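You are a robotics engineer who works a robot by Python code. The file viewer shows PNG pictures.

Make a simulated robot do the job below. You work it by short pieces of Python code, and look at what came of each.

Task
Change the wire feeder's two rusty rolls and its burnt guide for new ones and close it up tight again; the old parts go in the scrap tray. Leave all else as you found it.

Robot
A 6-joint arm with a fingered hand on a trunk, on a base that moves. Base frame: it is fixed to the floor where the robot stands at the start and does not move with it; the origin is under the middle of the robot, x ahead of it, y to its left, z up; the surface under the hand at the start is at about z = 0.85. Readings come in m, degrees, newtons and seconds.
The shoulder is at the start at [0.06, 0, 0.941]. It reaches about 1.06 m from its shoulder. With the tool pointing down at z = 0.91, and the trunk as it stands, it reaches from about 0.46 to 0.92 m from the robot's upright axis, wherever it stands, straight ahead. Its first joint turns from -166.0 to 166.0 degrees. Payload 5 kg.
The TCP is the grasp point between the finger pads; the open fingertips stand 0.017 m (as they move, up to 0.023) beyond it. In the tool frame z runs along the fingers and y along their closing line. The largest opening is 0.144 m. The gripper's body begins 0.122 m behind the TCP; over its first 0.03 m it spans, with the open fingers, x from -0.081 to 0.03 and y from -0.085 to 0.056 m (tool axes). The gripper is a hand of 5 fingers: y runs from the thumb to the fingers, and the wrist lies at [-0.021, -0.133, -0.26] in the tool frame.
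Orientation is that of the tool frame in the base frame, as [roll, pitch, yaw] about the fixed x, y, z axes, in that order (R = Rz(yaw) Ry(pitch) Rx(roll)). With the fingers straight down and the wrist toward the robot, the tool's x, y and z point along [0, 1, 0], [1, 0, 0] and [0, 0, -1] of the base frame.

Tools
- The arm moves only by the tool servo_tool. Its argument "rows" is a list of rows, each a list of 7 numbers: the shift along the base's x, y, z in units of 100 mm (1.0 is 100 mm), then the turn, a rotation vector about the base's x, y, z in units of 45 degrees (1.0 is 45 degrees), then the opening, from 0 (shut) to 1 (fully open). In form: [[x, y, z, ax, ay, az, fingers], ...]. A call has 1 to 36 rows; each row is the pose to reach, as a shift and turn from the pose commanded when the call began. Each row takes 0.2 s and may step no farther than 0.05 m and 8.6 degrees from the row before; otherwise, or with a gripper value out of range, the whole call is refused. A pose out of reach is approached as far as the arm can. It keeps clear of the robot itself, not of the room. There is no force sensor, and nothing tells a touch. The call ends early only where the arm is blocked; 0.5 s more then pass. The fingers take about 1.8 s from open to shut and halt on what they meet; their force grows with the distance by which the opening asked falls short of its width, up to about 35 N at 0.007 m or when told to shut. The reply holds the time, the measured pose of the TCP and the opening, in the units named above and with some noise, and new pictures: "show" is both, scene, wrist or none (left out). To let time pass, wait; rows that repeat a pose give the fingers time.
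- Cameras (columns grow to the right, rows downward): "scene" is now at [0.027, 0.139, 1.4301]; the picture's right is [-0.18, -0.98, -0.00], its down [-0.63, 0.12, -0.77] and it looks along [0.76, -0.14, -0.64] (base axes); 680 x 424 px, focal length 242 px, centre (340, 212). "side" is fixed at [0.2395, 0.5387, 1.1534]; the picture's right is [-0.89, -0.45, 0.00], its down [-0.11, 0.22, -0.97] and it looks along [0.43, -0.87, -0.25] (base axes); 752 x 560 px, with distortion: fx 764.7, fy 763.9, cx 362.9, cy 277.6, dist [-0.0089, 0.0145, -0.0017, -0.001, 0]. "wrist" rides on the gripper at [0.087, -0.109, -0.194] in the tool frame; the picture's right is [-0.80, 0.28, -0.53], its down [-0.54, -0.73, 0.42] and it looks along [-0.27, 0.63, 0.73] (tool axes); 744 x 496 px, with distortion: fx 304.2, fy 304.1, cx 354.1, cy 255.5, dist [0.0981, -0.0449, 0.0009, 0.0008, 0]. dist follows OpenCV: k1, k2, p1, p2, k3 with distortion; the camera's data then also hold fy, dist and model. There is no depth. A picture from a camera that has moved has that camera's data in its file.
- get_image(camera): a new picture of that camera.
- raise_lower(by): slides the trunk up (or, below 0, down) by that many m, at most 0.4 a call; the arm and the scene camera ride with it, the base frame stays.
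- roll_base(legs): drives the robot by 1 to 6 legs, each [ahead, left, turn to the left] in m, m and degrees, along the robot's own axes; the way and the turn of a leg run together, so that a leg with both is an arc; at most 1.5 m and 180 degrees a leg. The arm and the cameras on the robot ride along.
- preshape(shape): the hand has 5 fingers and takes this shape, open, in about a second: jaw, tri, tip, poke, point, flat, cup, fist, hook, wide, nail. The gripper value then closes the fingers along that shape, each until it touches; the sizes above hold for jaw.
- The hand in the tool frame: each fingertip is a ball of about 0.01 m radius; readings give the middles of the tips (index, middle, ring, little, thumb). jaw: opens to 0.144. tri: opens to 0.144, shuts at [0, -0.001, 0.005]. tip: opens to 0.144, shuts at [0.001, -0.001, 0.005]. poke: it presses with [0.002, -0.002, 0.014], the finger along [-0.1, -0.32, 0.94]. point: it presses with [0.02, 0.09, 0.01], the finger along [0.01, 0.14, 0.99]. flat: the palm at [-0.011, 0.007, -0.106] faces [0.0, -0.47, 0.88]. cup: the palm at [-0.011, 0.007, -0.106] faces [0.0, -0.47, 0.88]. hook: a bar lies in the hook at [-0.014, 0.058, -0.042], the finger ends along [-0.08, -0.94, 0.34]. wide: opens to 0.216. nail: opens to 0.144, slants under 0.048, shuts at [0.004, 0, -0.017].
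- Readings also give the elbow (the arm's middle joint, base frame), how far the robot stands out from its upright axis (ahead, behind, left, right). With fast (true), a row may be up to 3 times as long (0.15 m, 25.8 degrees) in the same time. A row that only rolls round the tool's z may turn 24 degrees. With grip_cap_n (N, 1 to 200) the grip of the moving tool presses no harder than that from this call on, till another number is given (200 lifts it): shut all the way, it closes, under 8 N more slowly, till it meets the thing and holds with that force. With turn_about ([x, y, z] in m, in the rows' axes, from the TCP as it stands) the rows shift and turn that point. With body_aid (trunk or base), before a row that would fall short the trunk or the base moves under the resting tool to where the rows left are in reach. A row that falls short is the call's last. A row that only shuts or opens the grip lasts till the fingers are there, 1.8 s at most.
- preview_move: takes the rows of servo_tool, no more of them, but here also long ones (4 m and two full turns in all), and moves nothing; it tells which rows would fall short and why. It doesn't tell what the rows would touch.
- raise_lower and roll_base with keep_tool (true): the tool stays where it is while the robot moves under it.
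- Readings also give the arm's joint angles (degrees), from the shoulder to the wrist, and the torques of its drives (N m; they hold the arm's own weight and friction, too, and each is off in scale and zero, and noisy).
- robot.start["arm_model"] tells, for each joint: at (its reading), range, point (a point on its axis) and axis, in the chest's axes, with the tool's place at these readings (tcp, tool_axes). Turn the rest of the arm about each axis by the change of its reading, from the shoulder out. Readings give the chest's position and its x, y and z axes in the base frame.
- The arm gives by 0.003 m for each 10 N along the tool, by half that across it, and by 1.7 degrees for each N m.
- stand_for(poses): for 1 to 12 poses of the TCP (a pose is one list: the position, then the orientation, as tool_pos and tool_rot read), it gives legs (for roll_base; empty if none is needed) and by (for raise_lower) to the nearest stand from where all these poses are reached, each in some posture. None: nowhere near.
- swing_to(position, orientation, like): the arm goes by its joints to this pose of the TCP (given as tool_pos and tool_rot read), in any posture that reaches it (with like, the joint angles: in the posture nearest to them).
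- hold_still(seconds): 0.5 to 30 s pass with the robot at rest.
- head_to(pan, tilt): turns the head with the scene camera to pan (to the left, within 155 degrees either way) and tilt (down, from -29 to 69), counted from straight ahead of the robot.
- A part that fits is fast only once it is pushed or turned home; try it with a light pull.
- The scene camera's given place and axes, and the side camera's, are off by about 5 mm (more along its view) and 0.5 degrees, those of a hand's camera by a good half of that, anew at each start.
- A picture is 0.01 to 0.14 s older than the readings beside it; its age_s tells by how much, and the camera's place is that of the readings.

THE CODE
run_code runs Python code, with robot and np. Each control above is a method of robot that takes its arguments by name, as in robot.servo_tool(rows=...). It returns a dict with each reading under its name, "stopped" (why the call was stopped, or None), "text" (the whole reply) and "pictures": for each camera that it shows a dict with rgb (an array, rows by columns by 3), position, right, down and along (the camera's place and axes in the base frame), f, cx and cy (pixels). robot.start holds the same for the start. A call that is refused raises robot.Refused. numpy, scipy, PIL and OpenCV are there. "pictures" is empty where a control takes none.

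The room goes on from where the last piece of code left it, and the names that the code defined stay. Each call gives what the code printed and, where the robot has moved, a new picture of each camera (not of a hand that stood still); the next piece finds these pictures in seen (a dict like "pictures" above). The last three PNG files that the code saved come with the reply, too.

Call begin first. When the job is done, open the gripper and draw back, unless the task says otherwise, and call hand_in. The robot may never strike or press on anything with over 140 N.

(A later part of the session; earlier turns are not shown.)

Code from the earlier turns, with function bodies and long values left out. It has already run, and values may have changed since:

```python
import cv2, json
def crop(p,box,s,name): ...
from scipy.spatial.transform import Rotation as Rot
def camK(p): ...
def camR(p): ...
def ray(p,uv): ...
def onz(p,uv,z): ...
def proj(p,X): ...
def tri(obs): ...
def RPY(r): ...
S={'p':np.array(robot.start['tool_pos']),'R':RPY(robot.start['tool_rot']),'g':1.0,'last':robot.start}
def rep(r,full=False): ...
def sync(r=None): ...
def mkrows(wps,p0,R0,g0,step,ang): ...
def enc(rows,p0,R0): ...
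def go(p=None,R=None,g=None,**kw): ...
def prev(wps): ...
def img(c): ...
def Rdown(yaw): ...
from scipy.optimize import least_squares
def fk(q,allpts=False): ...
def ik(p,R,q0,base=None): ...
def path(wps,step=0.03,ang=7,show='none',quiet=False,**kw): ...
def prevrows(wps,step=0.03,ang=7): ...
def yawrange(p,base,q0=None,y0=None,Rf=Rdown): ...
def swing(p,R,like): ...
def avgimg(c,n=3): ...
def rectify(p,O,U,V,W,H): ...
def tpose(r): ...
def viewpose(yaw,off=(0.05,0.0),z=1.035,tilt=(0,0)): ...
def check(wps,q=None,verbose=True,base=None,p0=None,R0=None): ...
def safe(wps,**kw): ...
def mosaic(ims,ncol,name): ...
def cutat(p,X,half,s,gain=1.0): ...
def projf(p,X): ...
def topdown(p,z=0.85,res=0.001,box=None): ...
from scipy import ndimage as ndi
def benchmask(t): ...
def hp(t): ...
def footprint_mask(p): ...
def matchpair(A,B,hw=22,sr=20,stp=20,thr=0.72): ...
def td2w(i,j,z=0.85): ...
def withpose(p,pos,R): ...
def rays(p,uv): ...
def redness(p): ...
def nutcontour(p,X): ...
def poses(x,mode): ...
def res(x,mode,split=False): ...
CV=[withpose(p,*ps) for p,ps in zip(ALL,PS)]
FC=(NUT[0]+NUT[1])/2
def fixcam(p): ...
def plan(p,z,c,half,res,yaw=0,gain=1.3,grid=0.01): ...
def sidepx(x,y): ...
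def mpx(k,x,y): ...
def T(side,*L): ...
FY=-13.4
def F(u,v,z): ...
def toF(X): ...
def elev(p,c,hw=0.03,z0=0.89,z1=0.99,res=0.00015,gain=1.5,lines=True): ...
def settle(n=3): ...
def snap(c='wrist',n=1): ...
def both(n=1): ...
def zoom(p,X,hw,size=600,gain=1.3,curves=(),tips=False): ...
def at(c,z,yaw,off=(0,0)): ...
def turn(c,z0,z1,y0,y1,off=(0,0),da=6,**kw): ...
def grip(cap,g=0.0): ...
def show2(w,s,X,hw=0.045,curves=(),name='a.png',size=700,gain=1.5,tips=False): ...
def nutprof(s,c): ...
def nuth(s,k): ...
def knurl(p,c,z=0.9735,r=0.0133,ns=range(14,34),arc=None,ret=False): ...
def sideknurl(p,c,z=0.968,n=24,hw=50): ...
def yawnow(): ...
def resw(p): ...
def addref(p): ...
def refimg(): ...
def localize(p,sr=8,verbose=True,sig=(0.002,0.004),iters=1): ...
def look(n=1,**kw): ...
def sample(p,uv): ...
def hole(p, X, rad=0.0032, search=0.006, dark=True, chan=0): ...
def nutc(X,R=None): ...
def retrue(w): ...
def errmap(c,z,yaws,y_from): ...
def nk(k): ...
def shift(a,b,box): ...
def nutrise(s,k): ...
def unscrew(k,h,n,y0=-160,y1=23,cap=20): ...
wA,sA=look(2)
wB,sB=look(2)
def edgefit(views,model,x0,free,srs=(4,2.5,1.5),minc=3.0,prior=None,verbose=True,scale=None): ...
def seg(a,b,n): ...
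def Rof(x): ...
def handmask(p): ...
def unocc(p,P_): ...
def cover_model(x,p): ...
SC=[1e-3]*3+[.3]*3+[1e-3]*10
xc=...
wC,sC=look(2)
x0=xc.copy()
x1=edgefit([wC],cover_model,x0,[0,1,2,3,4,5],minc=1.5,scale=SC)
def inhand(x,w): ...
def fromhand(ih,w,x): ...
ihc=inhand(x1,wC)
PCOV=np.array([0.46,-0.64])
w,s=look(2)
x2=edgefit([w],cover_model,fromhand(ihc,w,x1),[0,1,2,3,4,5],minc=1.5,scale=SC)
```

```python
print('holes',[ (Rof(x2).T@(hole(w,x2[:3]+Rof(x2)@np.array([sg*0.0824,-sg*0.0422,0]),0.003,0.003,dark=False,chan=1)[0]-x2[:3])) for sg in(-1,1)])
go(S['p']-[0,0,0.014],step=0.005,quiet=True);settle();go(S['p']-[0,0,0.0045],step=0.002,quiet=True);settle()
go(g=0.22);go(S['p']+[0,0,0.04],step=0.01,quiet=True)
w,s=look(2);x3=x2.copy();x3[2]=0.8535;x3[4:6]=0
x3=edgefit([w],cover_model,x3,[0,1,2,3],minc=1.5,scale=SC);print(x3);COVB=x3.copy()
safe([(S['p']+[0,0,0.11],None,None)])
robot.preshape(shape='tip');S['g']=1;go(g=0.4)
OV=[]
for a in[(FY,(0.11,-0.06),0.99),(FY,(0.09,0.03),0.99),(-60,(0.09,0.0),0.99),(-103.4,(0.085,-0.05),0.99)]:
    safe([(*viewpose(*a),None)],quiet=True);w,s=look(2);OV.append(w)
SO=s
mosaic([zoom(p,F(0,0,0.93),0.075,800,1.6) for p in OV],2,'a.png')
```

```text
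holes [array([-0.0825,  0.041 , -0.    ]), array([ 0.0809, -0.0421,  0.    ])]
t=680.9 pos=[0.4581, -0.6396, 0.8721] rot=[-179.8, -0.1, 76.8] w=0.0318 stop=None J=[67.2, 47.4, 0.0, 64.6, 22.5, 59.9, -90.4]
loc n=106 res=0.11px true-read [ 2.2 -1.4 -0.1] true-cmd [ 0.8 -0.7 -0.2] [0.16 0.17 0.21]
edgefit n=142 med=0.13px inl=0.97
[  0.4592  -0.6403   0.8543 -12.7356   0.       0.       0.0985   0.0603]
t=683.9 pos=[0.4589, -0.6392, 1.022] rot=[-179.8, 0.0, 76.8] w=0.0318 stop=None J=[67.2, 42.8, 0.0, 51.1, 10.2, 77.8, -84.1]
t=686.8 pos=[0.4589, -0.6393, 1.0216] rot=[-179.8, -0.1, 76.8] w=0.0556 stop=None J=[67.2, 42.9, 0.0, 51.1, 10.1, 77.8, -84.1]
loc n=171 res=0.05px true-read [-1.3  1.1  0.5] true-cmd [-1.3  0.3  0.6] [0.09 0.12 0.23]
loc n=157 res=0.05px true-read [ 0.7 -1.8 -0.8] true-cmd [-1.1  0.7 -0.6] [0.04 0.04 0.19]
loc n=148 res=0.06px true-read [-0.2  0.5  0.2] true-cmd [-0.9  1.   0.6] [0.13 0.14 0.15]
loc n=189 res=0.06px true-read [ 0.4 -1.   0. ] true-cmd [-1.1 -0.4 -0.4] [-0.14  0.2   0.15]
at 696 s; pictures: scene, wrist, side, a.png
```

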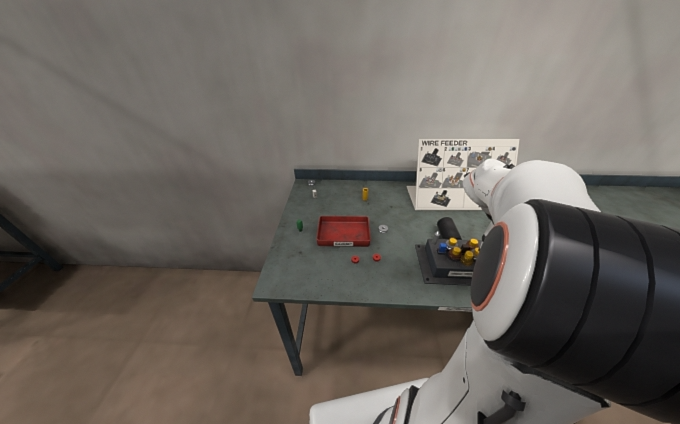

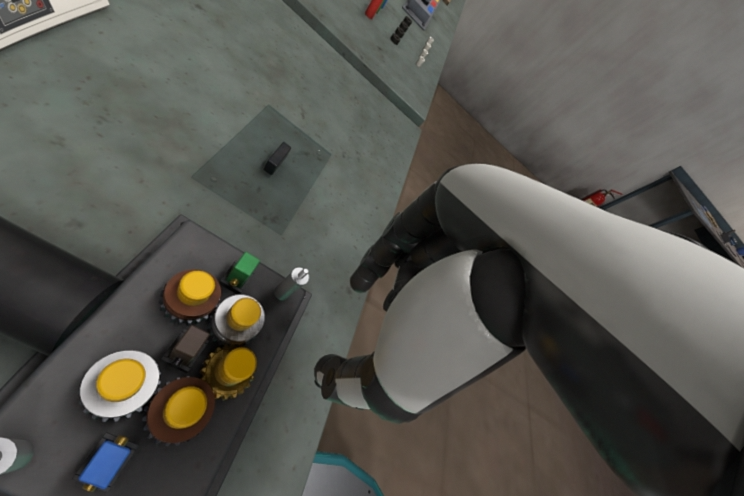

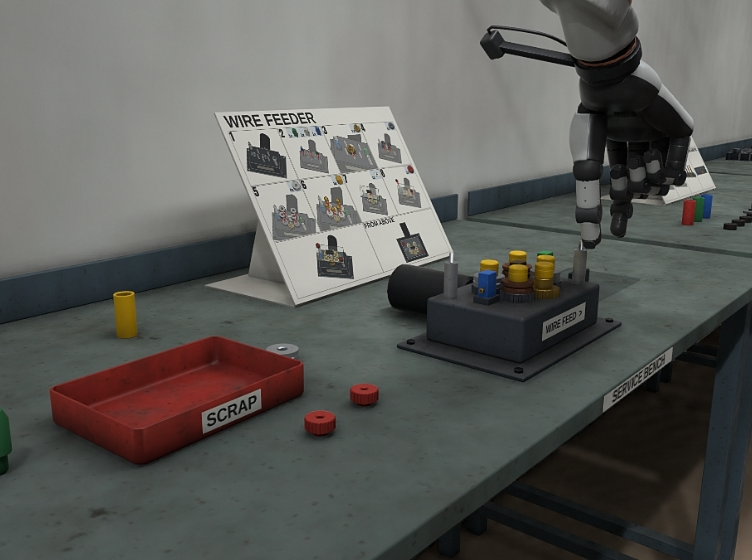

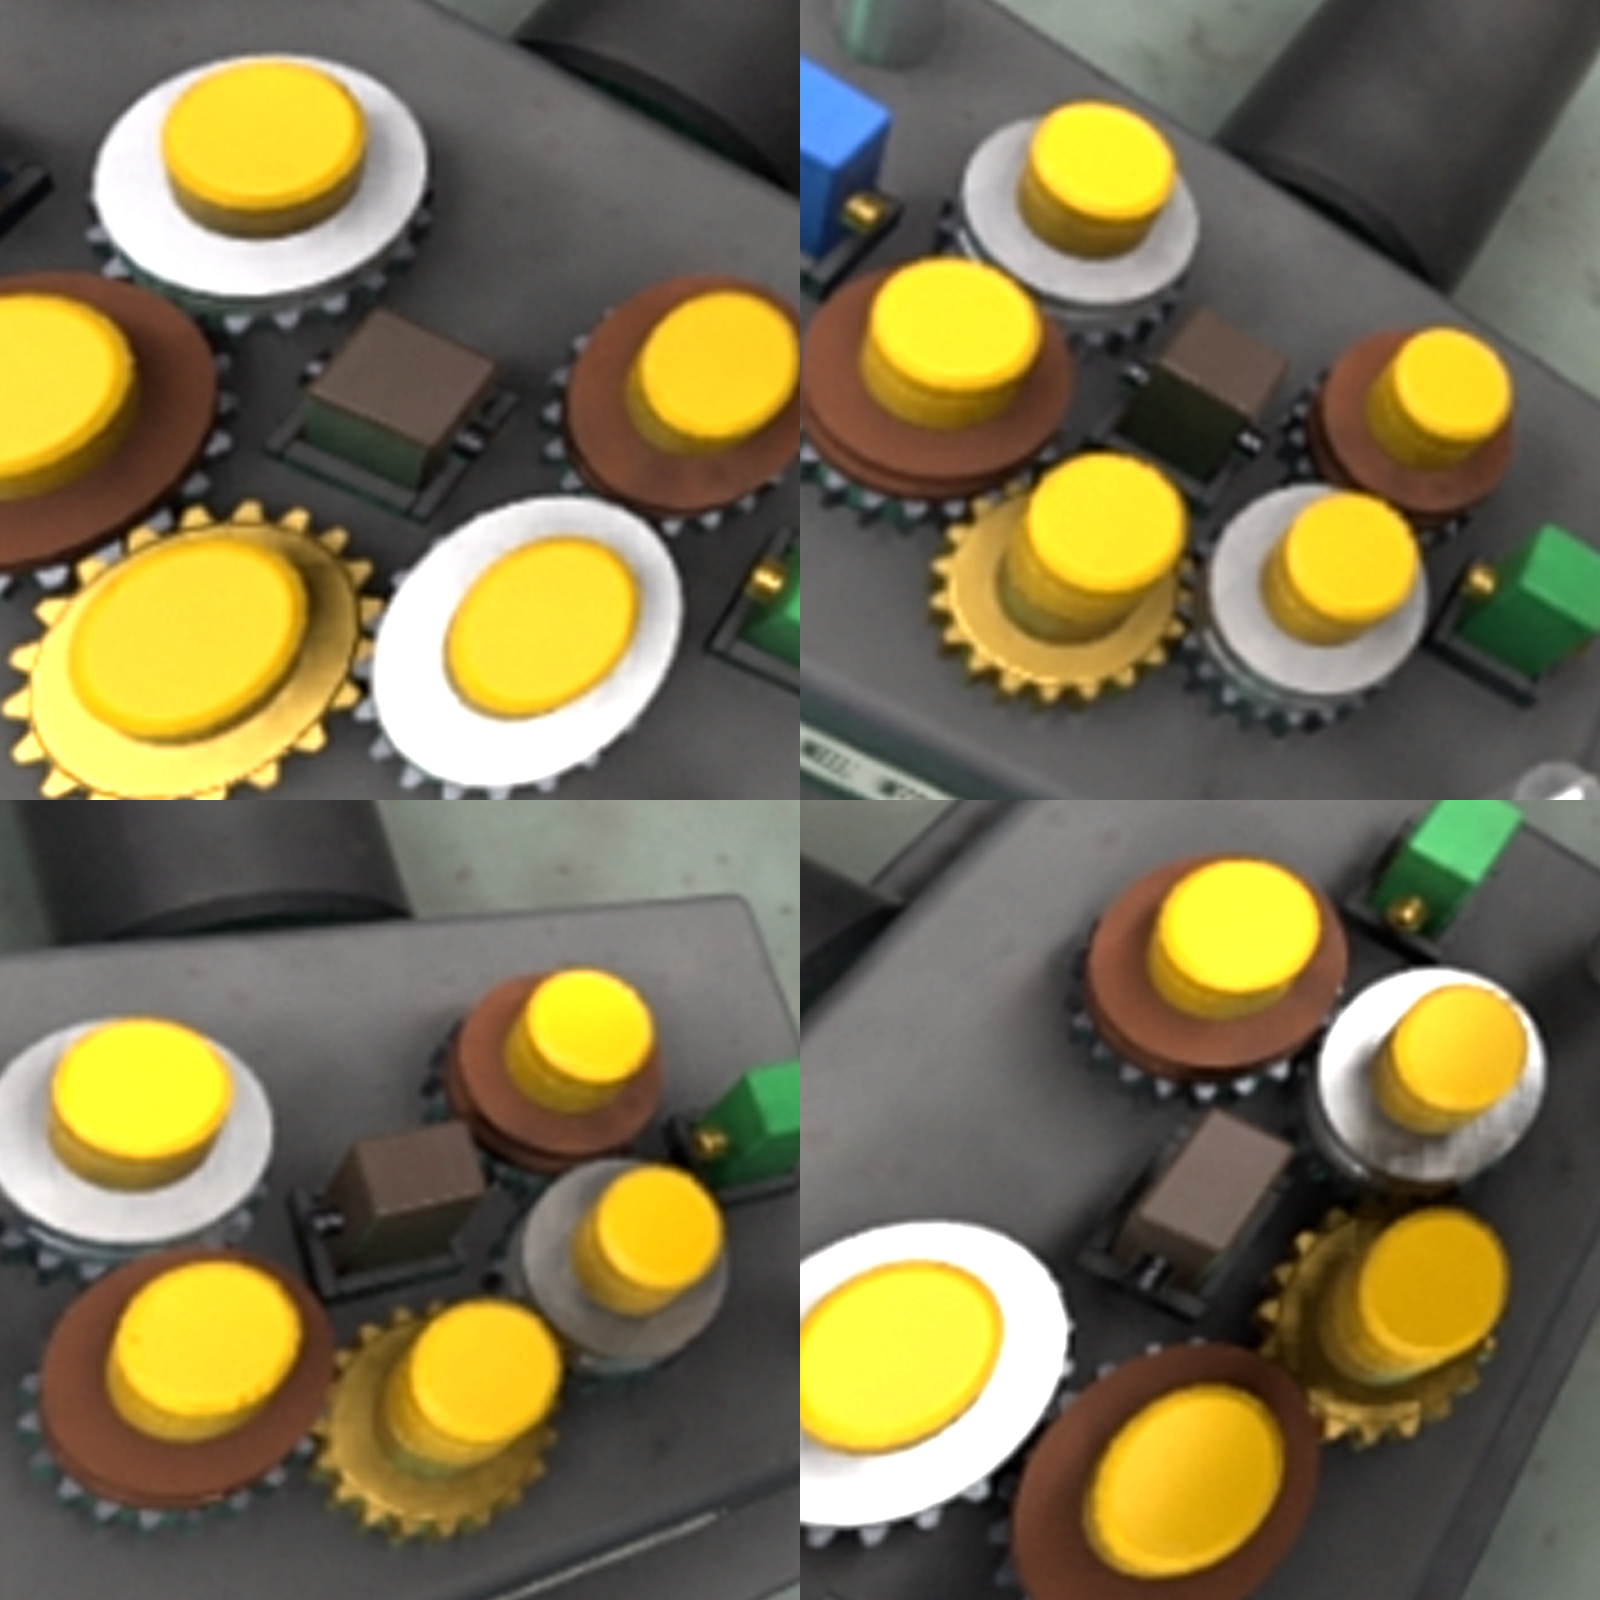

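```python
def cyl_edges(c,R,r,h,p,n=40,top='all',bottom=True,sides=True):
    # c = centre of the top face, R columns u,v,axis ; body goes down by h
    th=np.linspace(0,2*np.pi,n,endpoint=False);rad=np.c_[np.cos(th),np.sin(th),0*th]@R.T;tan=np.c_[-np.sin(th),np.cos(th),0*th]@R.T;ax=R[:,2]
    Pt=c+r*rad;Pb=Pt-h*ax;front=((p['position']-Pb)*rad).sum(1)>0
    d=p['position']-c;d=d-(d@ax)*ax;D=np.linalg.norm(d);d/=max(D,1e-9);e=np.cross(ax,d);ca=min(r/max(D,1e-9),1);sa=np.sqrt(1-ca*ca)
    t=(np.arange(5)+1)/6;Ps=np.concatenate([c+r*(ca*d+sg*sa*e)-h*t[:,None]*ax for sg in(-1,1)])
    vt=np.ones(n,bool) if top=='all' else (~front if top=='far' else np.zeros(n,bool))
    return np.r_[Pt,Pb,Ps],np.r_[tan,tan,np.tile(ax,(10,1))],np.r_[vt,front&bottom,np.full(10,sides and D>r*1.5)]
def cyl_model(top='all',bottom=True,sides=True,occ=True):
    def m(x,p):
        P_,T_,v=cyl_edges(x[:3],Rof(x),x[6],x[7],p,top=top,bottom=bottom,sides=sides);return P_,T_,v&(unocc(p,P_) if occ else True)
    return m
def box_model(occ=True,zmin=None):
    def m(x,p):
        a,b,h=x[6:9];R=Rof(x);cam=R.T@(p['position']-x[:3]);c=[(-a,-b),(a,-b),(a,b),(-a,b)]
        fv=[cam[1]<-b,cam[0]>a,cam[1]>b,cam[0]<-a];L=[];vis=[]
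        for i in range(4):
            L.append(seg((*c[i],0),(*c[(i+1)%4],0),8));vis+=[False]+[True]*6+[False]
            L.append(seg((*c[i],0),(*c[i],-h),12));vis+=[False]+[fv[i] or fv[i-1]]*11
            L.append(seg((*c[i],-h),(*c[(i+1)%4],-h),8));vis+=[False]+[fv[i]]*6+[False]
        P_=np.concatenate([l[0] for l in L])@R.T+x[:3];v=np.array(vis)
        if zmin is not None:v=v&(P_[:,2]>zmin)
        return P_,np.concatenate([l[1] for l in L])@R.T,v&(unocc(p,P_) if occ else True)
    return m
def curve(model,x,p):P_,T_,v=model(x,p);return [P_[v]]
PIN={'FL':(-.034,-.02),'BL':(-.034,.02),'FR':(.034,-.02),'BR':(.034,.02),'D':(0,-.0355)}
CAPX={};ROLLX={}
for k,(u,v) in PIN.items():
    x=edgefit(OV,cyl_model('far'),[*F(u,v,0.948),FY,0,0,0.011,0.015],[0,1,2,6,7],srs=(2.5,1.5,1),scale=SC);CAPX[k]=x;print('cap',k,toF(x[:3]),x[6:])
    if k!='D':
        x=edgefit(OV,cyl_model('all',False,False),[*F(u,v,0.933),FY,0,0,0.0185,0.012],[0,1,2,6],srs=(2.5,1.5,1),scale=SC);ROLLX[k]=x;print('roll',k,toF(x[:3]),x[6:])
GX={}
for k,u in(('blue',-.069),('mid',0),('green',.069)):
    x=edgefit(OV,box_model(zmin=0.92),[*F(u,0,0.945),FY,0,0,0.009,0.007,0.035],[0,1,2,3,6,7],srs=(4,2.5,1.5,1),minc=2,scale=SC);GX[k]=x;print(k,toF(x[:3]),x[3],x[6:])
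mosaic([zoom(p,F(0,0,0.93),0.05,450,1.8,curve(box_model(zmin=0.92),GX['mid'],p)+curve(cyl_model('far'),CAPX['FL'],p)+curve(cyl_model('all',False,False),ROLLX['BR'],p)) for p in OV],4,'a.png')
```

```text
edgefit n=193 med=0.22px inl=0.94
cap FL [-0.0343 -0.0197  0.9472] [0.011  0.0136]
edgefit n=149 med=0.25px inl=0.89
roll FL [-0.0342 -0.0196  0.9317] [0.0186 0.012 ]
edgefit n=193 med=0.18px inl=0.94
cap BL [-0.0342  0.0195  0.9478] [0.0109 0.0153]
edgefit n=154 med=0.17px inl=0.98
roll BL [-0.0342  0.0196  0.9318] [0.0186 0.012 ]
edgefit n=194 med=0.17px inl=0.92
cap FR [ 0.0343 -0.0197  0.9478] [0.0109 0.0153]
edgefit n=160 med=0.16px inl=0.92
roll FR [ 0.0342 -0.0197  0.9322] [0.0187 0.012 ]
edgefit n=194 med=0.15px inl=0.98
cap BR [0.0341 0.0195 0.948 ] [0.0108 0.0149]
edgefit n=141 med=0.18px inl=0.89
roll BR [0.0341 0.0194 0.9319] [0.0185 0.012 ]
edgefit n=191 med=0.25px inl=0.77
cap D [-0.0003 -0.0352  0.9474] [0.011 0.015]
edgefit n=160 med=0.27px inl=0.75
blue [-0.0706 -0.0001  0.9452] -14.211219153528967 [0.0088 0.0067 0.035 ]
edgefit n=165 med=0.29px inl=0.75
mid [-0.0001 -0.0001  0.9456] -14.509160853943532 [0.0085 0.0065 0.035 ]
edgefit n=169 med=0.18px inl=0.88
green [ 0.0703 -0.0002  0.9454] -14.127857864682685 [0.0087 0.0066 0.035 ]
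at 696 s; pictures: a.png
```

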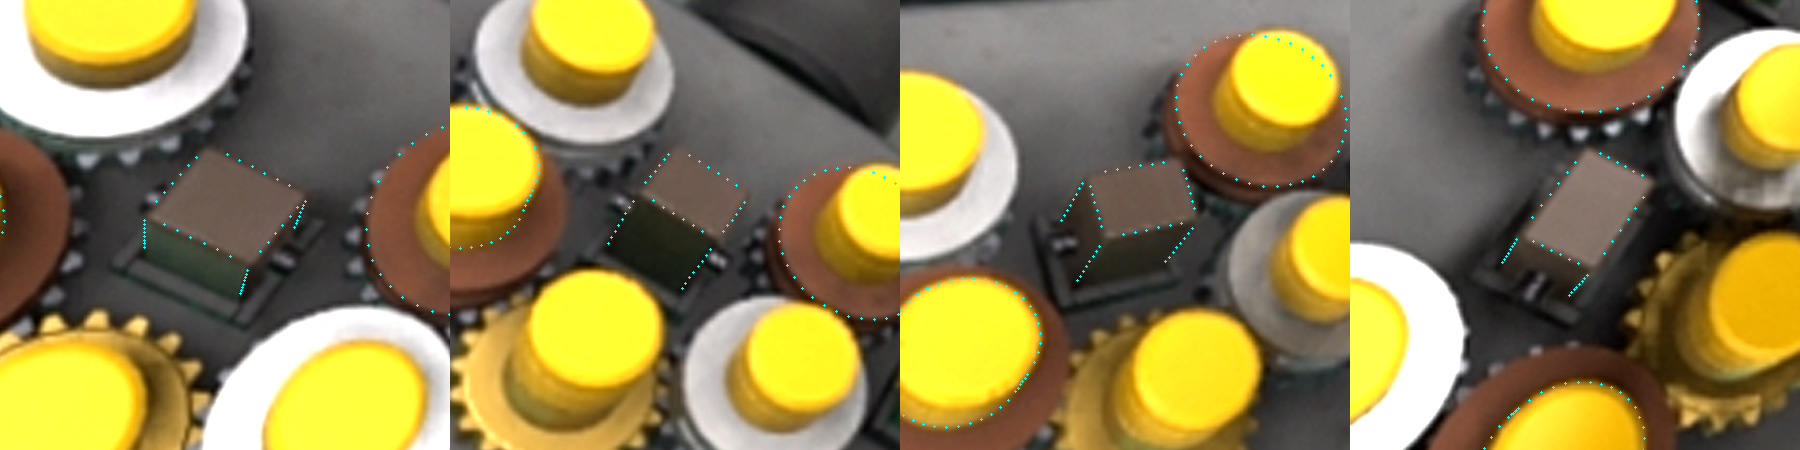

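```python
safe([(S['p']+[0,0,0.04],None,None),(*at((0.5,-0.2),1.03,-60),None),(*at((0.52,0.0),1.0,-20),None),(*at((0.52,0.0),1.0,27),None)],quiet=True)
ims=[]
def tipel(s,c):return elev(s,c,0.045,c[2]-0.022,c[2]+0.04,0.00015,1.3)
for g in(0.22,0.18,0.16,0.13):
    go(g=g,quiet=True);w,s=both(2);print(g,w['w'],w['tips'][0],w['tips'][4]);ims.append(tipel(s,w['tp']))
go(g=0.17,quiet=True)
for y in(-63,):
    safe([(*at((0.52,0.0),1.0,y),None)],quiet=True);w,s=both(2);ims.append(tipel(s,w['tp']));print(w['w'],w['tips'][0],w['tips'][4],w['tp'])
mosaic(ims,3,'a.png')
```

```text
0.22 0.0309 [-0.0002  0.0252  0.0058] [-0.0002 -0.027   0.0039]
0.18 0.0252 [0.0012 0.0217 0.0066] [ 0.0004 -0.0245  0.0031]
0.16 0.0221 [0.0011 0.0226 0.0058] [-0.0002 -0.0224  0.0042]
0.13 0.0159 [0.0015 0.0191 0.0068] [ 0.0002 -0.0198  0.0035]
0.0223 [0.0003 0.0212 0.0053] [-0.0002 -0.0243  0.0039] [0.5178 0.0017 0.9995]
at 712 s; pictures: scene, wrist, side, a.png
```

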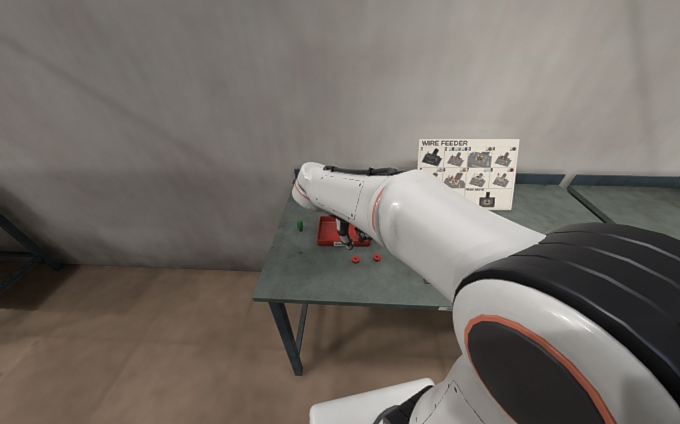

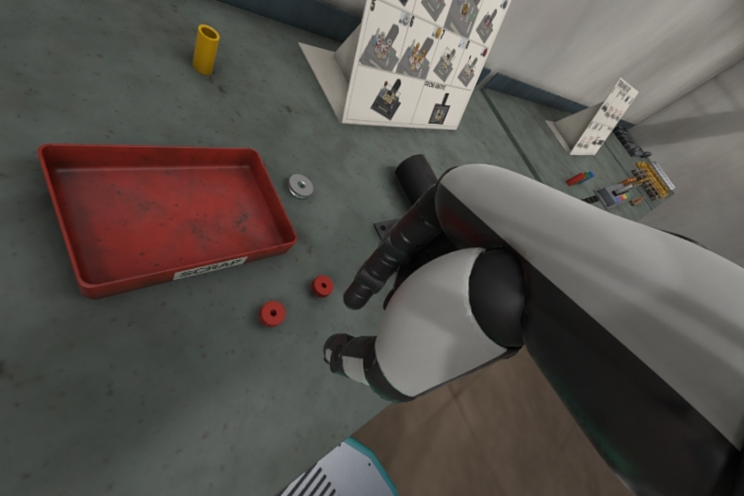

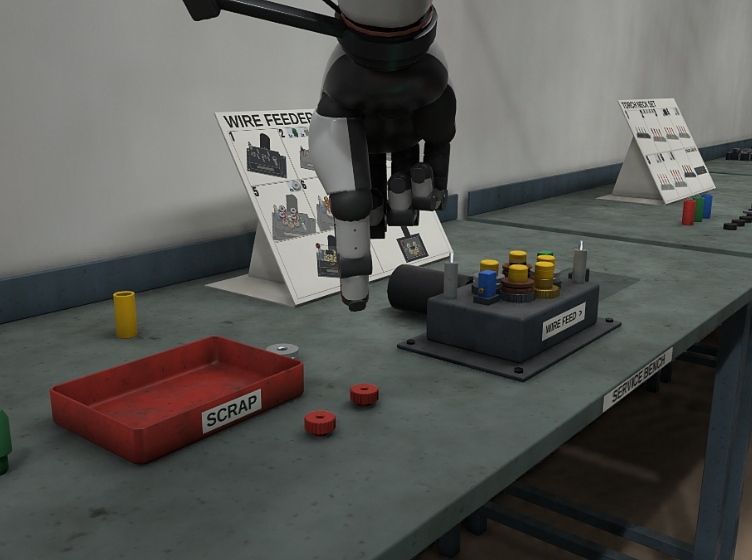

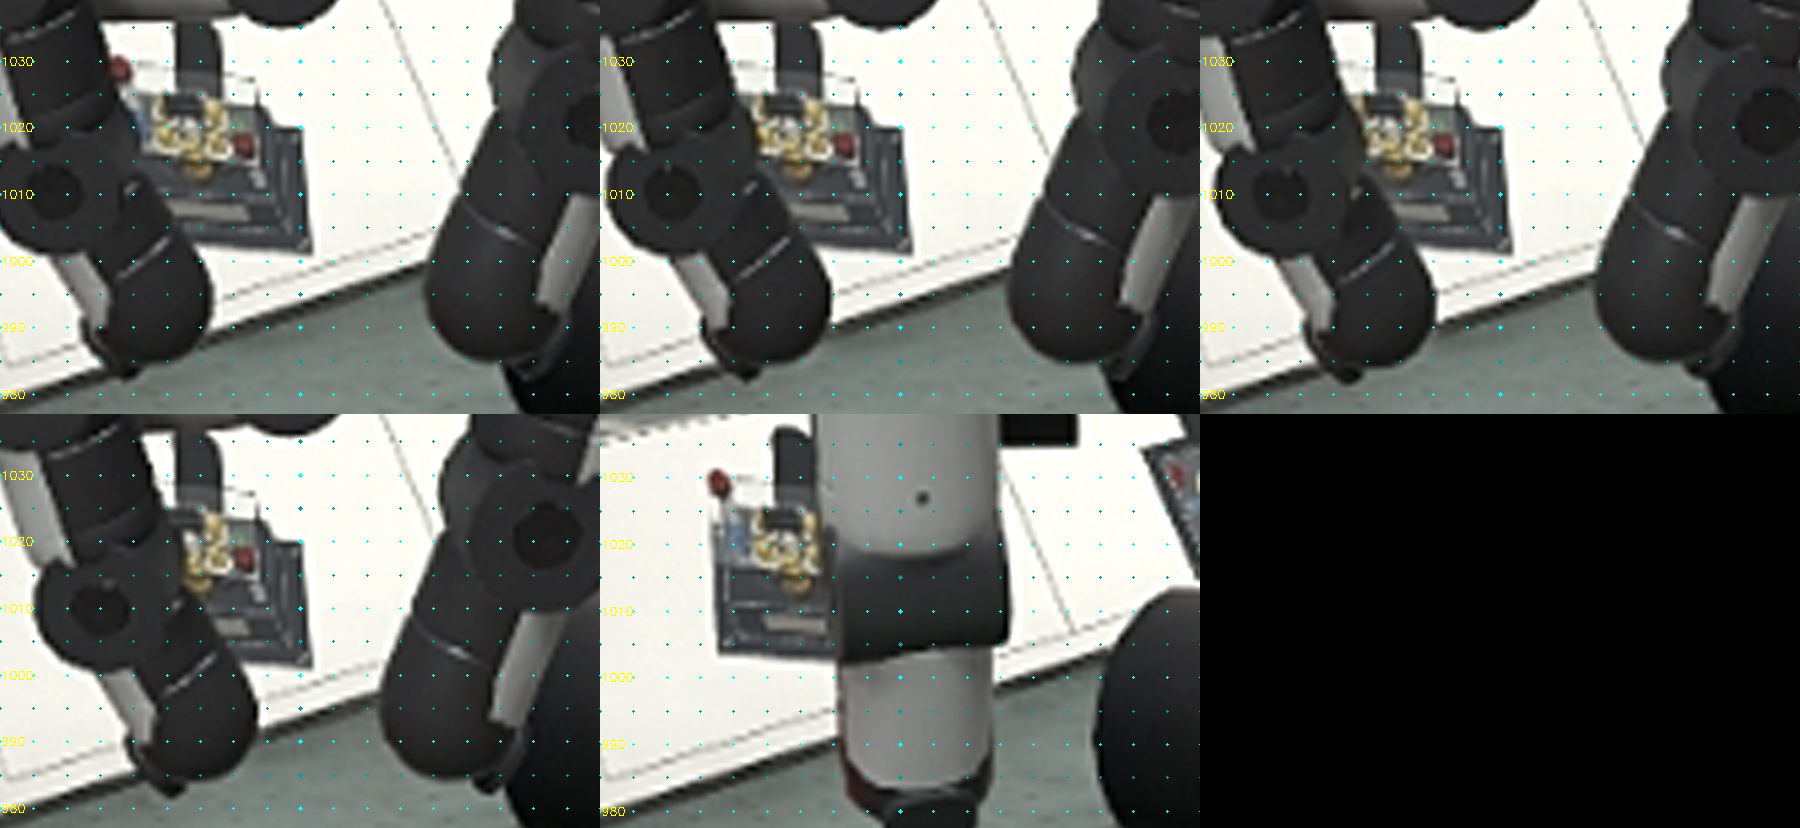

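```python
def pin(k,z): return F(*{'FL':(-.0342,-.0196),'BL':(-.0342,.0196),'FR':(.0342,-.0196),'BR':(.0342,.0196),'D':(0,-.0353)}[k],z)
def wy(th): return FY-90+th
def align(pt,tol=0.0004,n=4,gain=0.9,zt=0.0006,**kw):
    for i in range(n):
        w,s=look(verbose=False);e=np.array(pt)-w['tp'];print('align err',(e*1e3).round(2))
        if np.linalg.norm(e[:2])<tol and abs(e[2])<zt:break
        if i<n-1:go(S['p']+gain*e,quiet=True,**kw)
    return w,s
TOFF=(0.0005,-0.0005)
yb=wy(55)
p_,R_=at(pin('BR',0),0.975,yb,TOFF)
safe([(*at((0.5,-0.2),1.02,-55),None),(p_+[0,0,0.04],R_,None)],quiet=True)
go(g=0.2,quiet=True);go(p_+[0.001,0,0],quiet=True)
w,s=align(p_)
go(S['p']-[0,0,0.015],step=0.006,quiet=True)
w,s=align(p_-[0,0,0.015]);print(w['tips'][[0,4]])
show2(w,s,pin('BR',0.95),0.045,tips=True)
```

```text
align err [-0.18 -1.45 -0.55]
align err [ 0.01  0.32 -0.06]
align err [0.43 0.53 0.76]
align err [-0.27  0.14  0.49]
[[ 0.0015  0.0239  0.0054]
 [-0.0007 -0.0248  0.0038]]
at 721 s; pictures: scene, wrist, side, a.png
```

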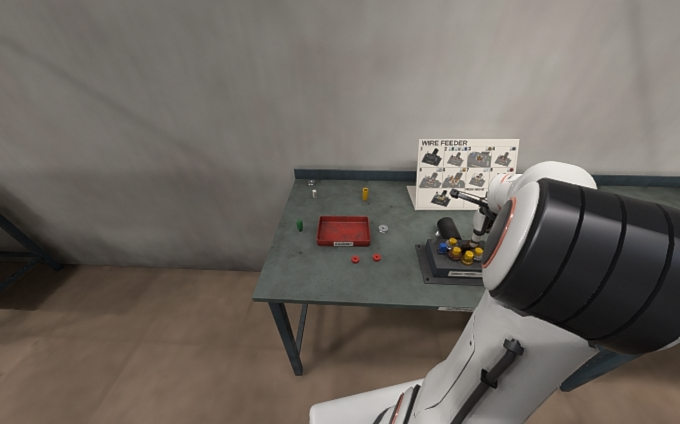

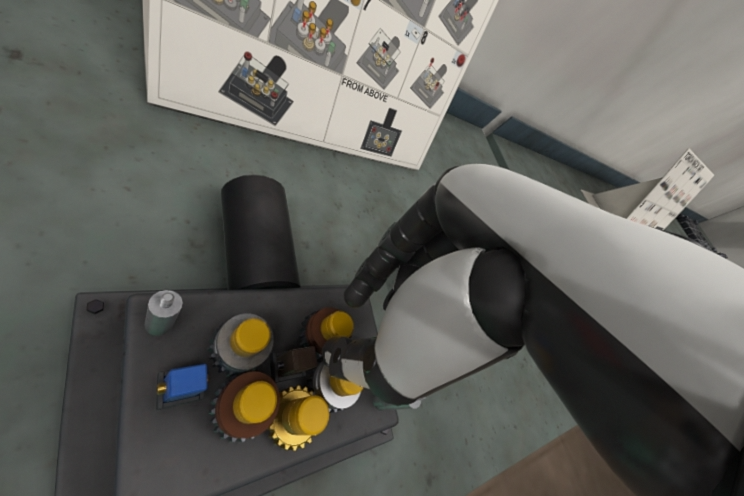

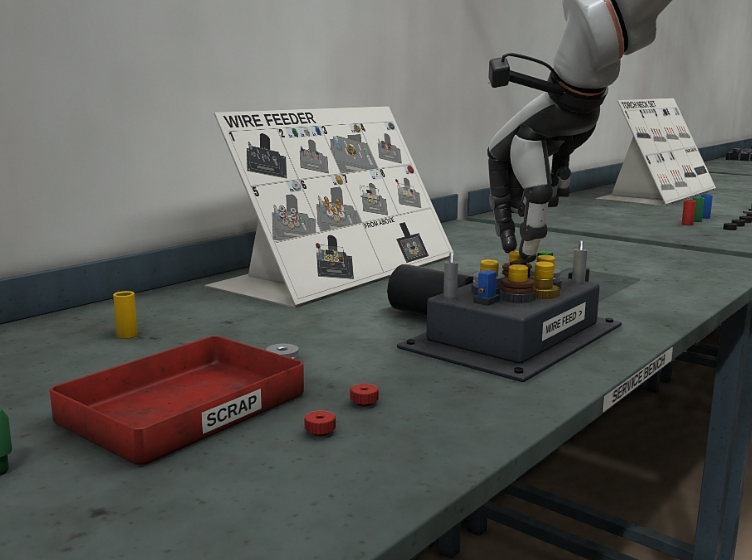

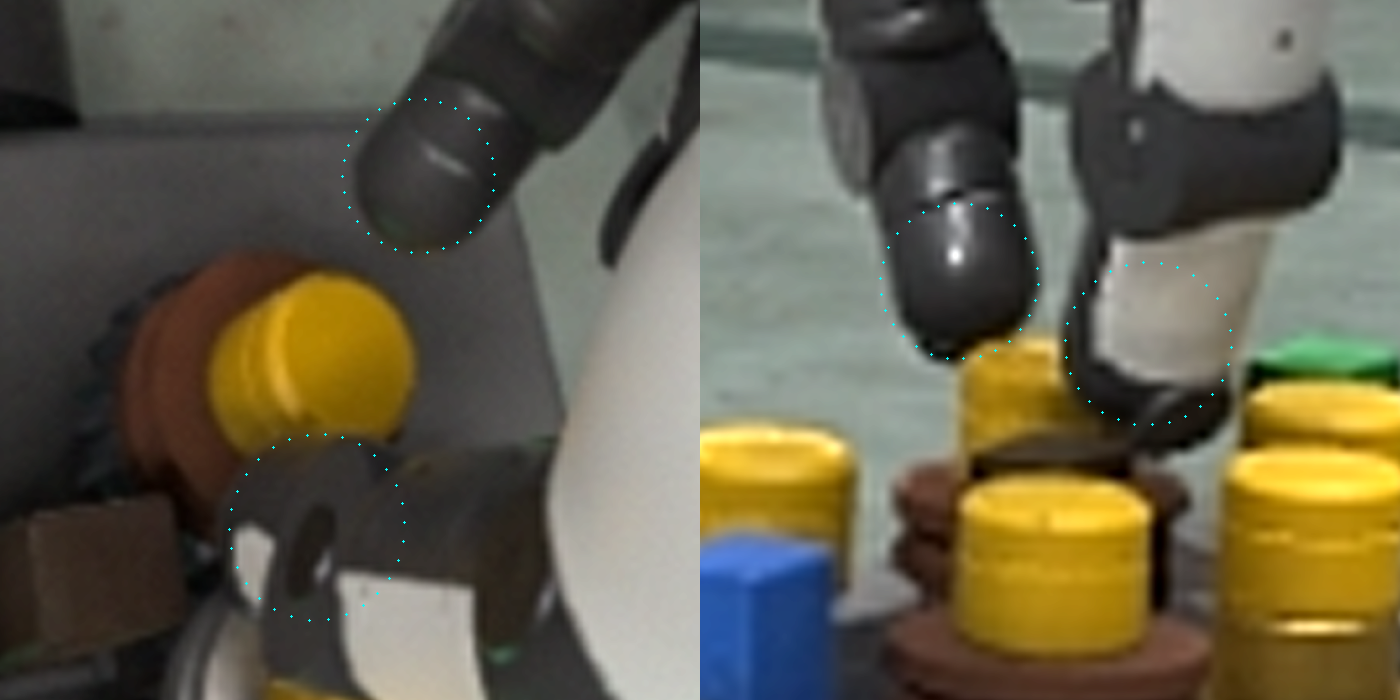

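```python
yb=wy(57);go(R=Rdown(yb),g=0.18,quiet=True)
go(S['p']-[0,0,0.0115],step=0.003,quiet=True)
w,s=look();print(toF(w['tp']),S['last']['joint torques'])
grip(200);wg,sg=look();print(S['last']['joint torques'])
for dz in(0.002,0.002,0.003,0.004,0.005):
    go(S['p']+[0,0,dz],step=0.002,quiet=True);r=settle(2);print(r['tool_pos'],r['grip_width'],r['joint torques'])
w,s=look(2)
mosaic([zoom(p,pin('BR',0.955),0.045,600,1.5) for p in(wg,w,s)],3,'a.png')
```

```text
loc n=115 res=0.07px true-read [ 1.1 -0.1 -0.2] true-cmd [-0.5  0.4 -0.2] [0.1  0.14 0.13]
[0.0352 0.0205 0.9485] [-0.48, -23.02, 0.11, -14.98, 0.08, -1.92, 0.18]
grip w 0.0149 tips [0.0012, 0.0152, 0.0054] [-0.0115, -0.0054, -0.0811] [0.0, -0.0204, 0.0034]
loc n=118 res=0.07px true-read [ 0.5  0.3 -1. ] true-cmd [-0.8  0.9  0.2] [0.05 0.07 0.08]
[-0.86, -22.72, 0.08, -14.56, 0.04, -1.71, 0.11]
[0.4903, -0.3964, 0.9502] 0.0148 [-0.74, -25.46, 0.27, -16.97, 0.11, -2.54, 0.23]
[0.491, -0.3952, 0.9549] 0.0148 [-1.5, -23.22, 0.0, -16.22, 0.18, -2.1, 0.17]
[0.4907, -0.396, 0.9567] 0.0148 [-0.51, -22.76, -0.04, -14.94, 0.08, -1.8, 0.11]
[0.4912, -0.3965, 0.9605] 0.0148 [-0.58, -23.1, -0.07, -15.09, 0.08, -1.87, 0.13]
[0.4908, -0.3967, 0.9645] 0.0148 [-0.63, -22.84, 0.09, -15.32, 0.02, -1.84, 0.15]
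loc n=131 res=0.08px true-read [0.3 0.3 0.1] true-cmd [-0.5  0.4 -0.2] [0.09 0.11 0.14]
at 733 s; pictures: scene, wrist, side, a.png
```

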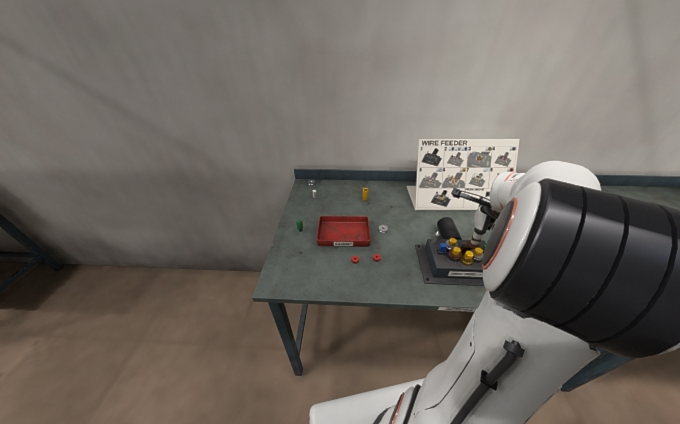

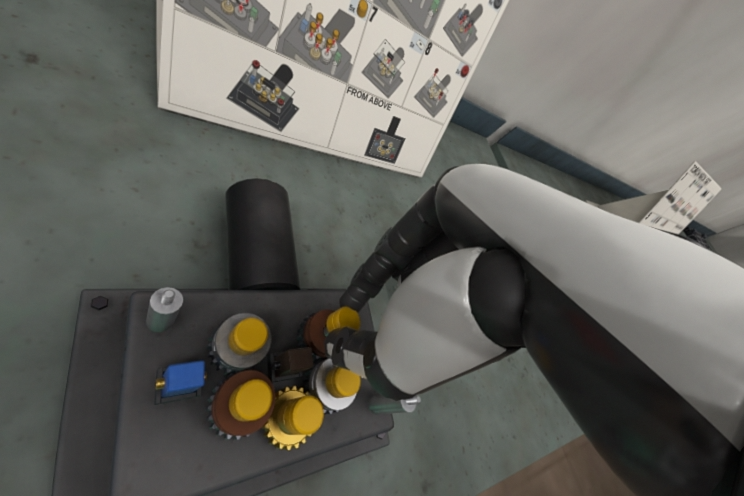

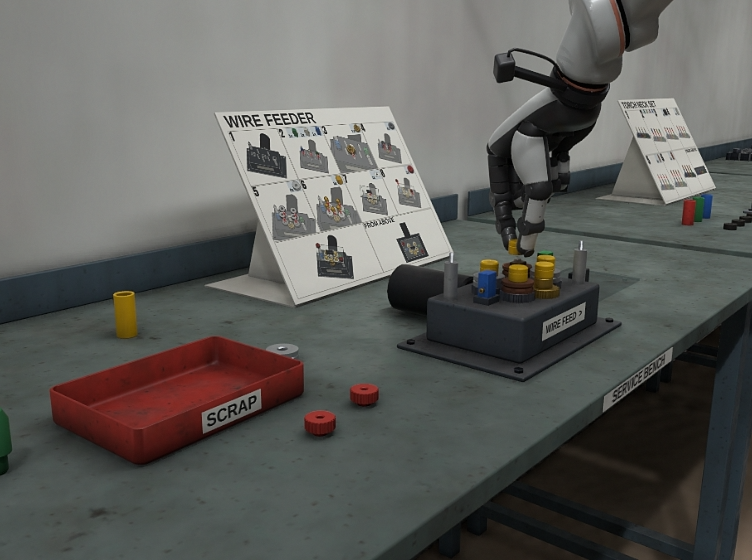

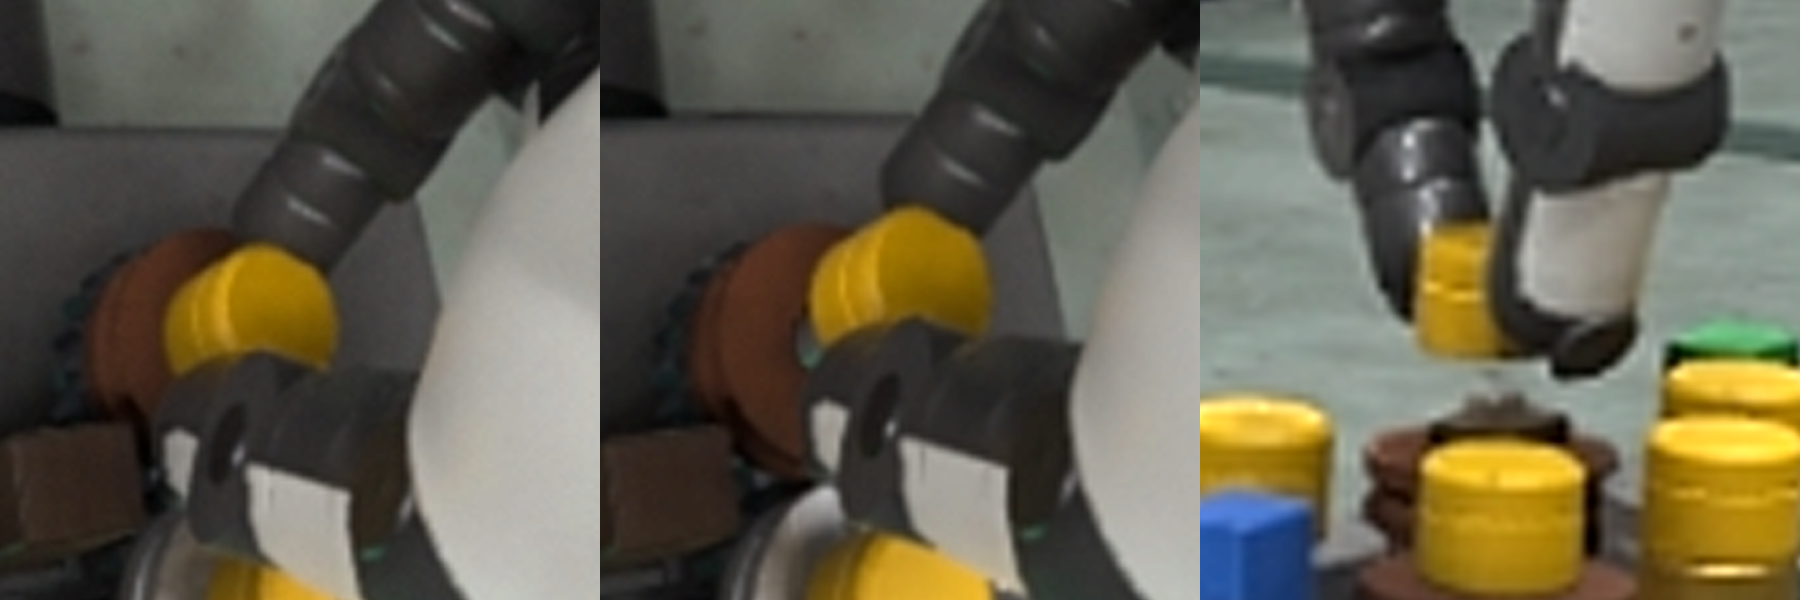

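```python
def fitheld(model,x0,w,s=None,free=(0,1,2,4,5),srs=(4,2.5,1.5,1),prior=None,**kw):
    return edgefit([w]+([s] if s is not None else []),model,x0,free,srs=srs,scale=SC,prior=prior,**kw)
def handmask(p):
    if p['cam']!='wrist':return None
    m=np.zeros(p['rgb'].shape[:2],np.uint8)
    cv2.fillPoly(m,[np.array([(385,300),(400,230),(380,205),(440,160),(500,158),(744,255),(744,496),(620,496),(520,365),(410,418),(372,400),(374,340)])],1)
    return m
def fingerocc(p,P_,grow=0.0005):
    # points hidden by (or lying inside) the finger ends
    occ=np.zeros(len(P_),bool);o=p['position'];v=P_-o;L=np.linalg.norm(v,axis=1);v=v/L[:,None]
    for i,t in enumerate(p['tips']):
        if t[2]<-0.04:continue
        d=np.array([0,-0.43,-0.9]) if i==4 else np.array([0,0.6,-0.8]);r=0.0108 if i==4 else 0.0094
        for a in np.arange(0,0.04,0.003):
            c=p['tp']+p['tR'].apply(t+a*d);rr=r+grow+(0.003 if (a>0.018) else 0);b=(c-o)@v.T;h2=((c-o)@(c-o))-b*b
            occ|=(h2<rr*rr)&(b-np.sqrt(np.maximum(rr*rr-h2,0))<L)
    return occ
def unocc(p,P_):
    m=handmask(p);ok=np.ones(len(P_),bool)
    if m is not None:
        uv=projf(p,P_).round().astype(int);ok=m[np.clip(uv[:,1],0,495),np.clip(uv[:,0],0,743)]==0
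    if 'tips' in p: ok&=~fingerocc(p,P_)
    return ok
CAPM=cyl_model('far')
x=fitheld(CAPM,[*pin('BR',0.964),FY,0,0,0.011,0.0155],w,s,prior=[.003]*3+[1,2,2,1,1]);print(x,inhand(x,w)[0]);ihcap=inhand(x,w)
ims=[zoom(p,x[:3]-[0,0,.008],0.025,450,1.5,curve(CAPM,x,p)) for p in(w,s)]
PCAP={'BR':np.array([0.725,-0.262]),'FL':np.array([0.655,-0.235])}
safe([(S['p']+[0,0,0.05],None,None),(*at(PCAP['BR'],1.0,-25),None),(*at(PCAP['BR'],0.885,-25),None)])
w,s=look();x=fitheld(CAPM,fromhand(ihcap,w,x),w,s,prior=[.003]*3+[1,2,2,1,1]);print(x,inhand(x,w)[0])
ims+=[zoom(p,x[:3]-[0,0,.008],0.025,450,1.5,curve(CAPM,x,p)) for p in(w,s)];mosaic(ims,4,'a.png')
```

```text
edgefit n=55 med=0.19px inl=0.89
[  0.4909  -0.3941   0.964  -13.4     -2.5471   1.1458   0.011    0.0155] [ 0.0015 -0.0017  0.0005]
t=736.6 pos=[0.7238, -0.2605, 0.8852] rot=[-179.7, -0.1, 65.1] w=0.0148 stop=None J=[22.9, 29.8, 0.0, 91.7, -9.3, 25.1, -1.9]
loc n=120 res=0.09px true-read [ 0.8  1.7 -1.1] true-cmd [-0.4  3.2 -0.9] [0.31 0.19 0.18]
edgefit n=60 med=0.18px inl=0.92
[ 0.7246 -0.2568  0.8845  8.0427  1.3801  1.5168  0.011   0.0155] [ 0.0018 -0.0008 -0.0004]
at 737 s; pictures: scene, wrist, side, a.png
```

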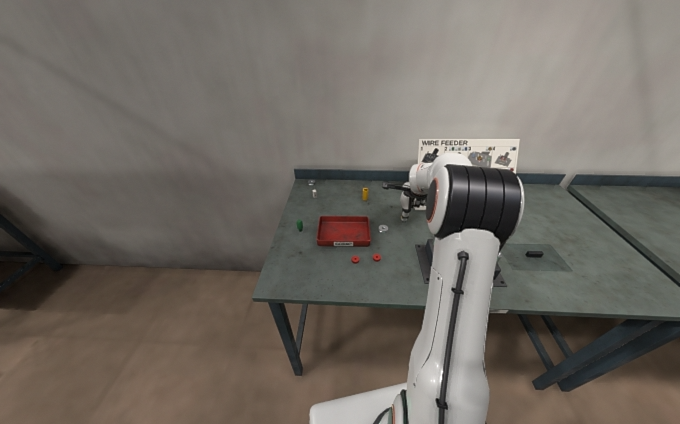

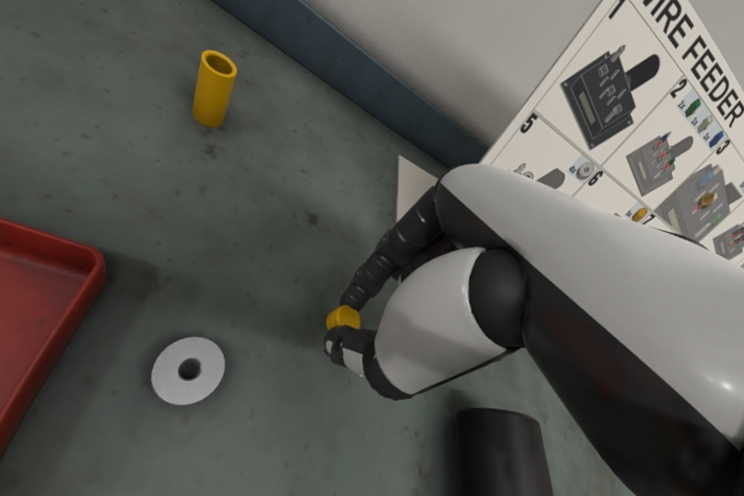

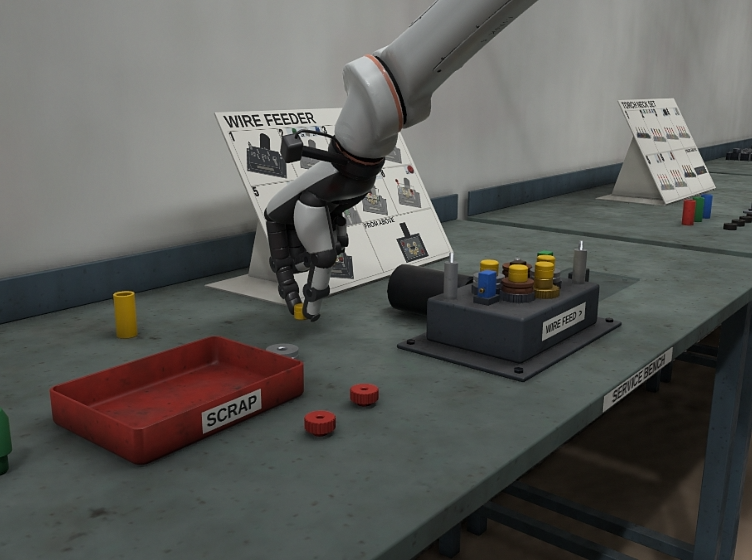

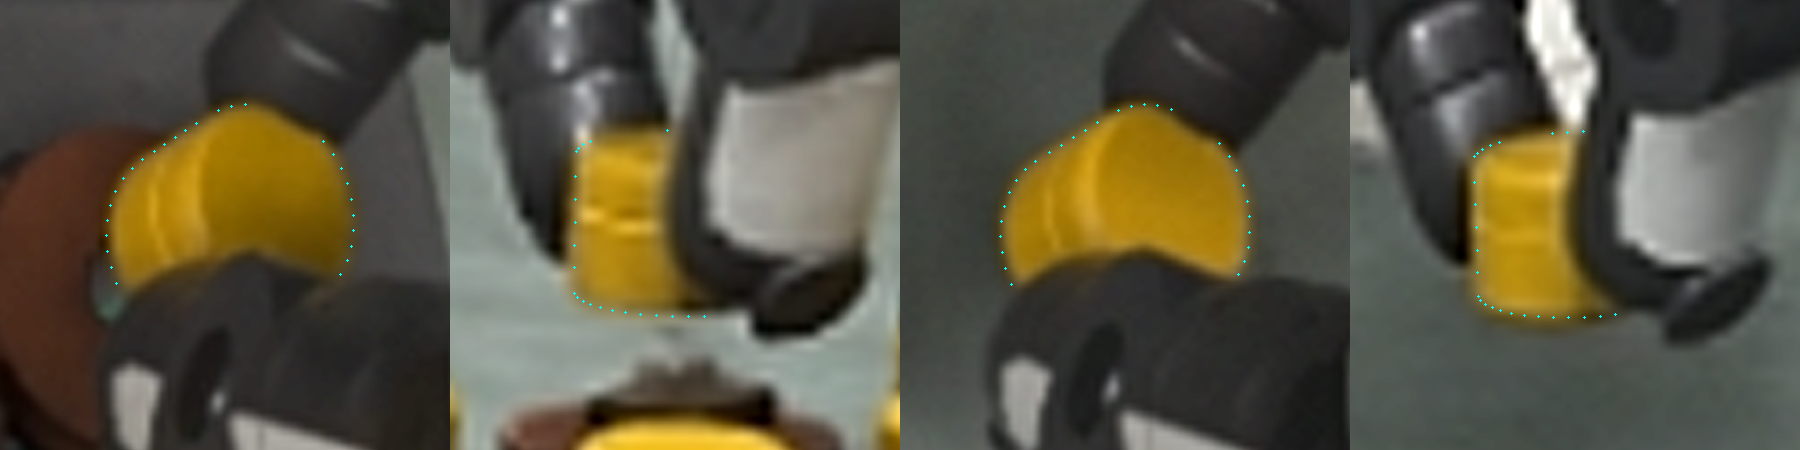

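```python
def setdown(ztrue,gopen,w,lift=0.04):
    dz=ztrue-w['tp'][2]
    go(S['p']+[0,0,dz+0.004],step=0.005,quiet=True);settle(2);go(S['p']-[0,0,0.004],step=0.002,quiet=True);settle(3)
    print('down',S['last']['tool_pos'],S['last']['joint torques'])
    go(g=gopen,quiet=True);settle(2);go(S['p']+[0,0,lift],step=0.01,quiet=True)
setdown(0.8672,0.24,w)
w,s=look();addref(w)
xcap={}
x0=fromhand(ihcap,w,x);x0[2]=0.8657;x0[4:6]=0
xcap['BR']=edgefit([w],CAPM,x0,[0,1],scale=SC,srs=(5,3,1.5,1));print(xcap['BR'])
ims=[zoom(p,xcap['BR'][:3]-[0,0,.008],0.03,450,1.5,curve(CAPM,xcap['BR'],p)) for p in(w,s)]
yf=wy(57)
p_,R_=at(pin('FL',0),0.975,yf,(0.001,-0.001))
safe([(S['p']+[0,0,0.1],None,None),(p_+[0,0,0.035],R_,None)],quiet=True)
go(g=0.18,quiet=True);go(p_,quiet=True)
w,s=align(p_)
go(S['p']-[0,0,0.015],step=0.006,quiet=True)
w,s=align(p_-[0,0,0.015]);print(w['tips'][[0,4]])
ims+=[zoom(p,pin('FL',0.95),0.045,450,1.5,tips=True) for p in(w,s)];mosaic(ims,4,'a.png')
```

```text
down [0.7239, -0.2616, 0.8688] [-0.58, -33.24, 0.13, -14.79, 0.04, -1.82, 0.12]
loc n=183 res=0.12px true-read [-0.   3.1 -0.7] true-cmd [-1.6  3.2 -1.1] [0.31 0.22 0.17]
edgefit n=39 med=0.17px inl=0.74
[ 0.7221 -0.2597  0.8657  8.031   0.      0.      0.011   0.0155]
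align err [ 1.48 -0.93 -0.24]
align err [ 0.76 -0.36 -0.04]
align err [-0.02  0.11  0.08]
align err [ 0.16 -0.07 -0.36]
[[-0.0004  0.0219  0.0055]
 [ 0.0002 -0.0241  0.004 ]]
at 753 s; pictures: scene, wrist, side, a.png
```

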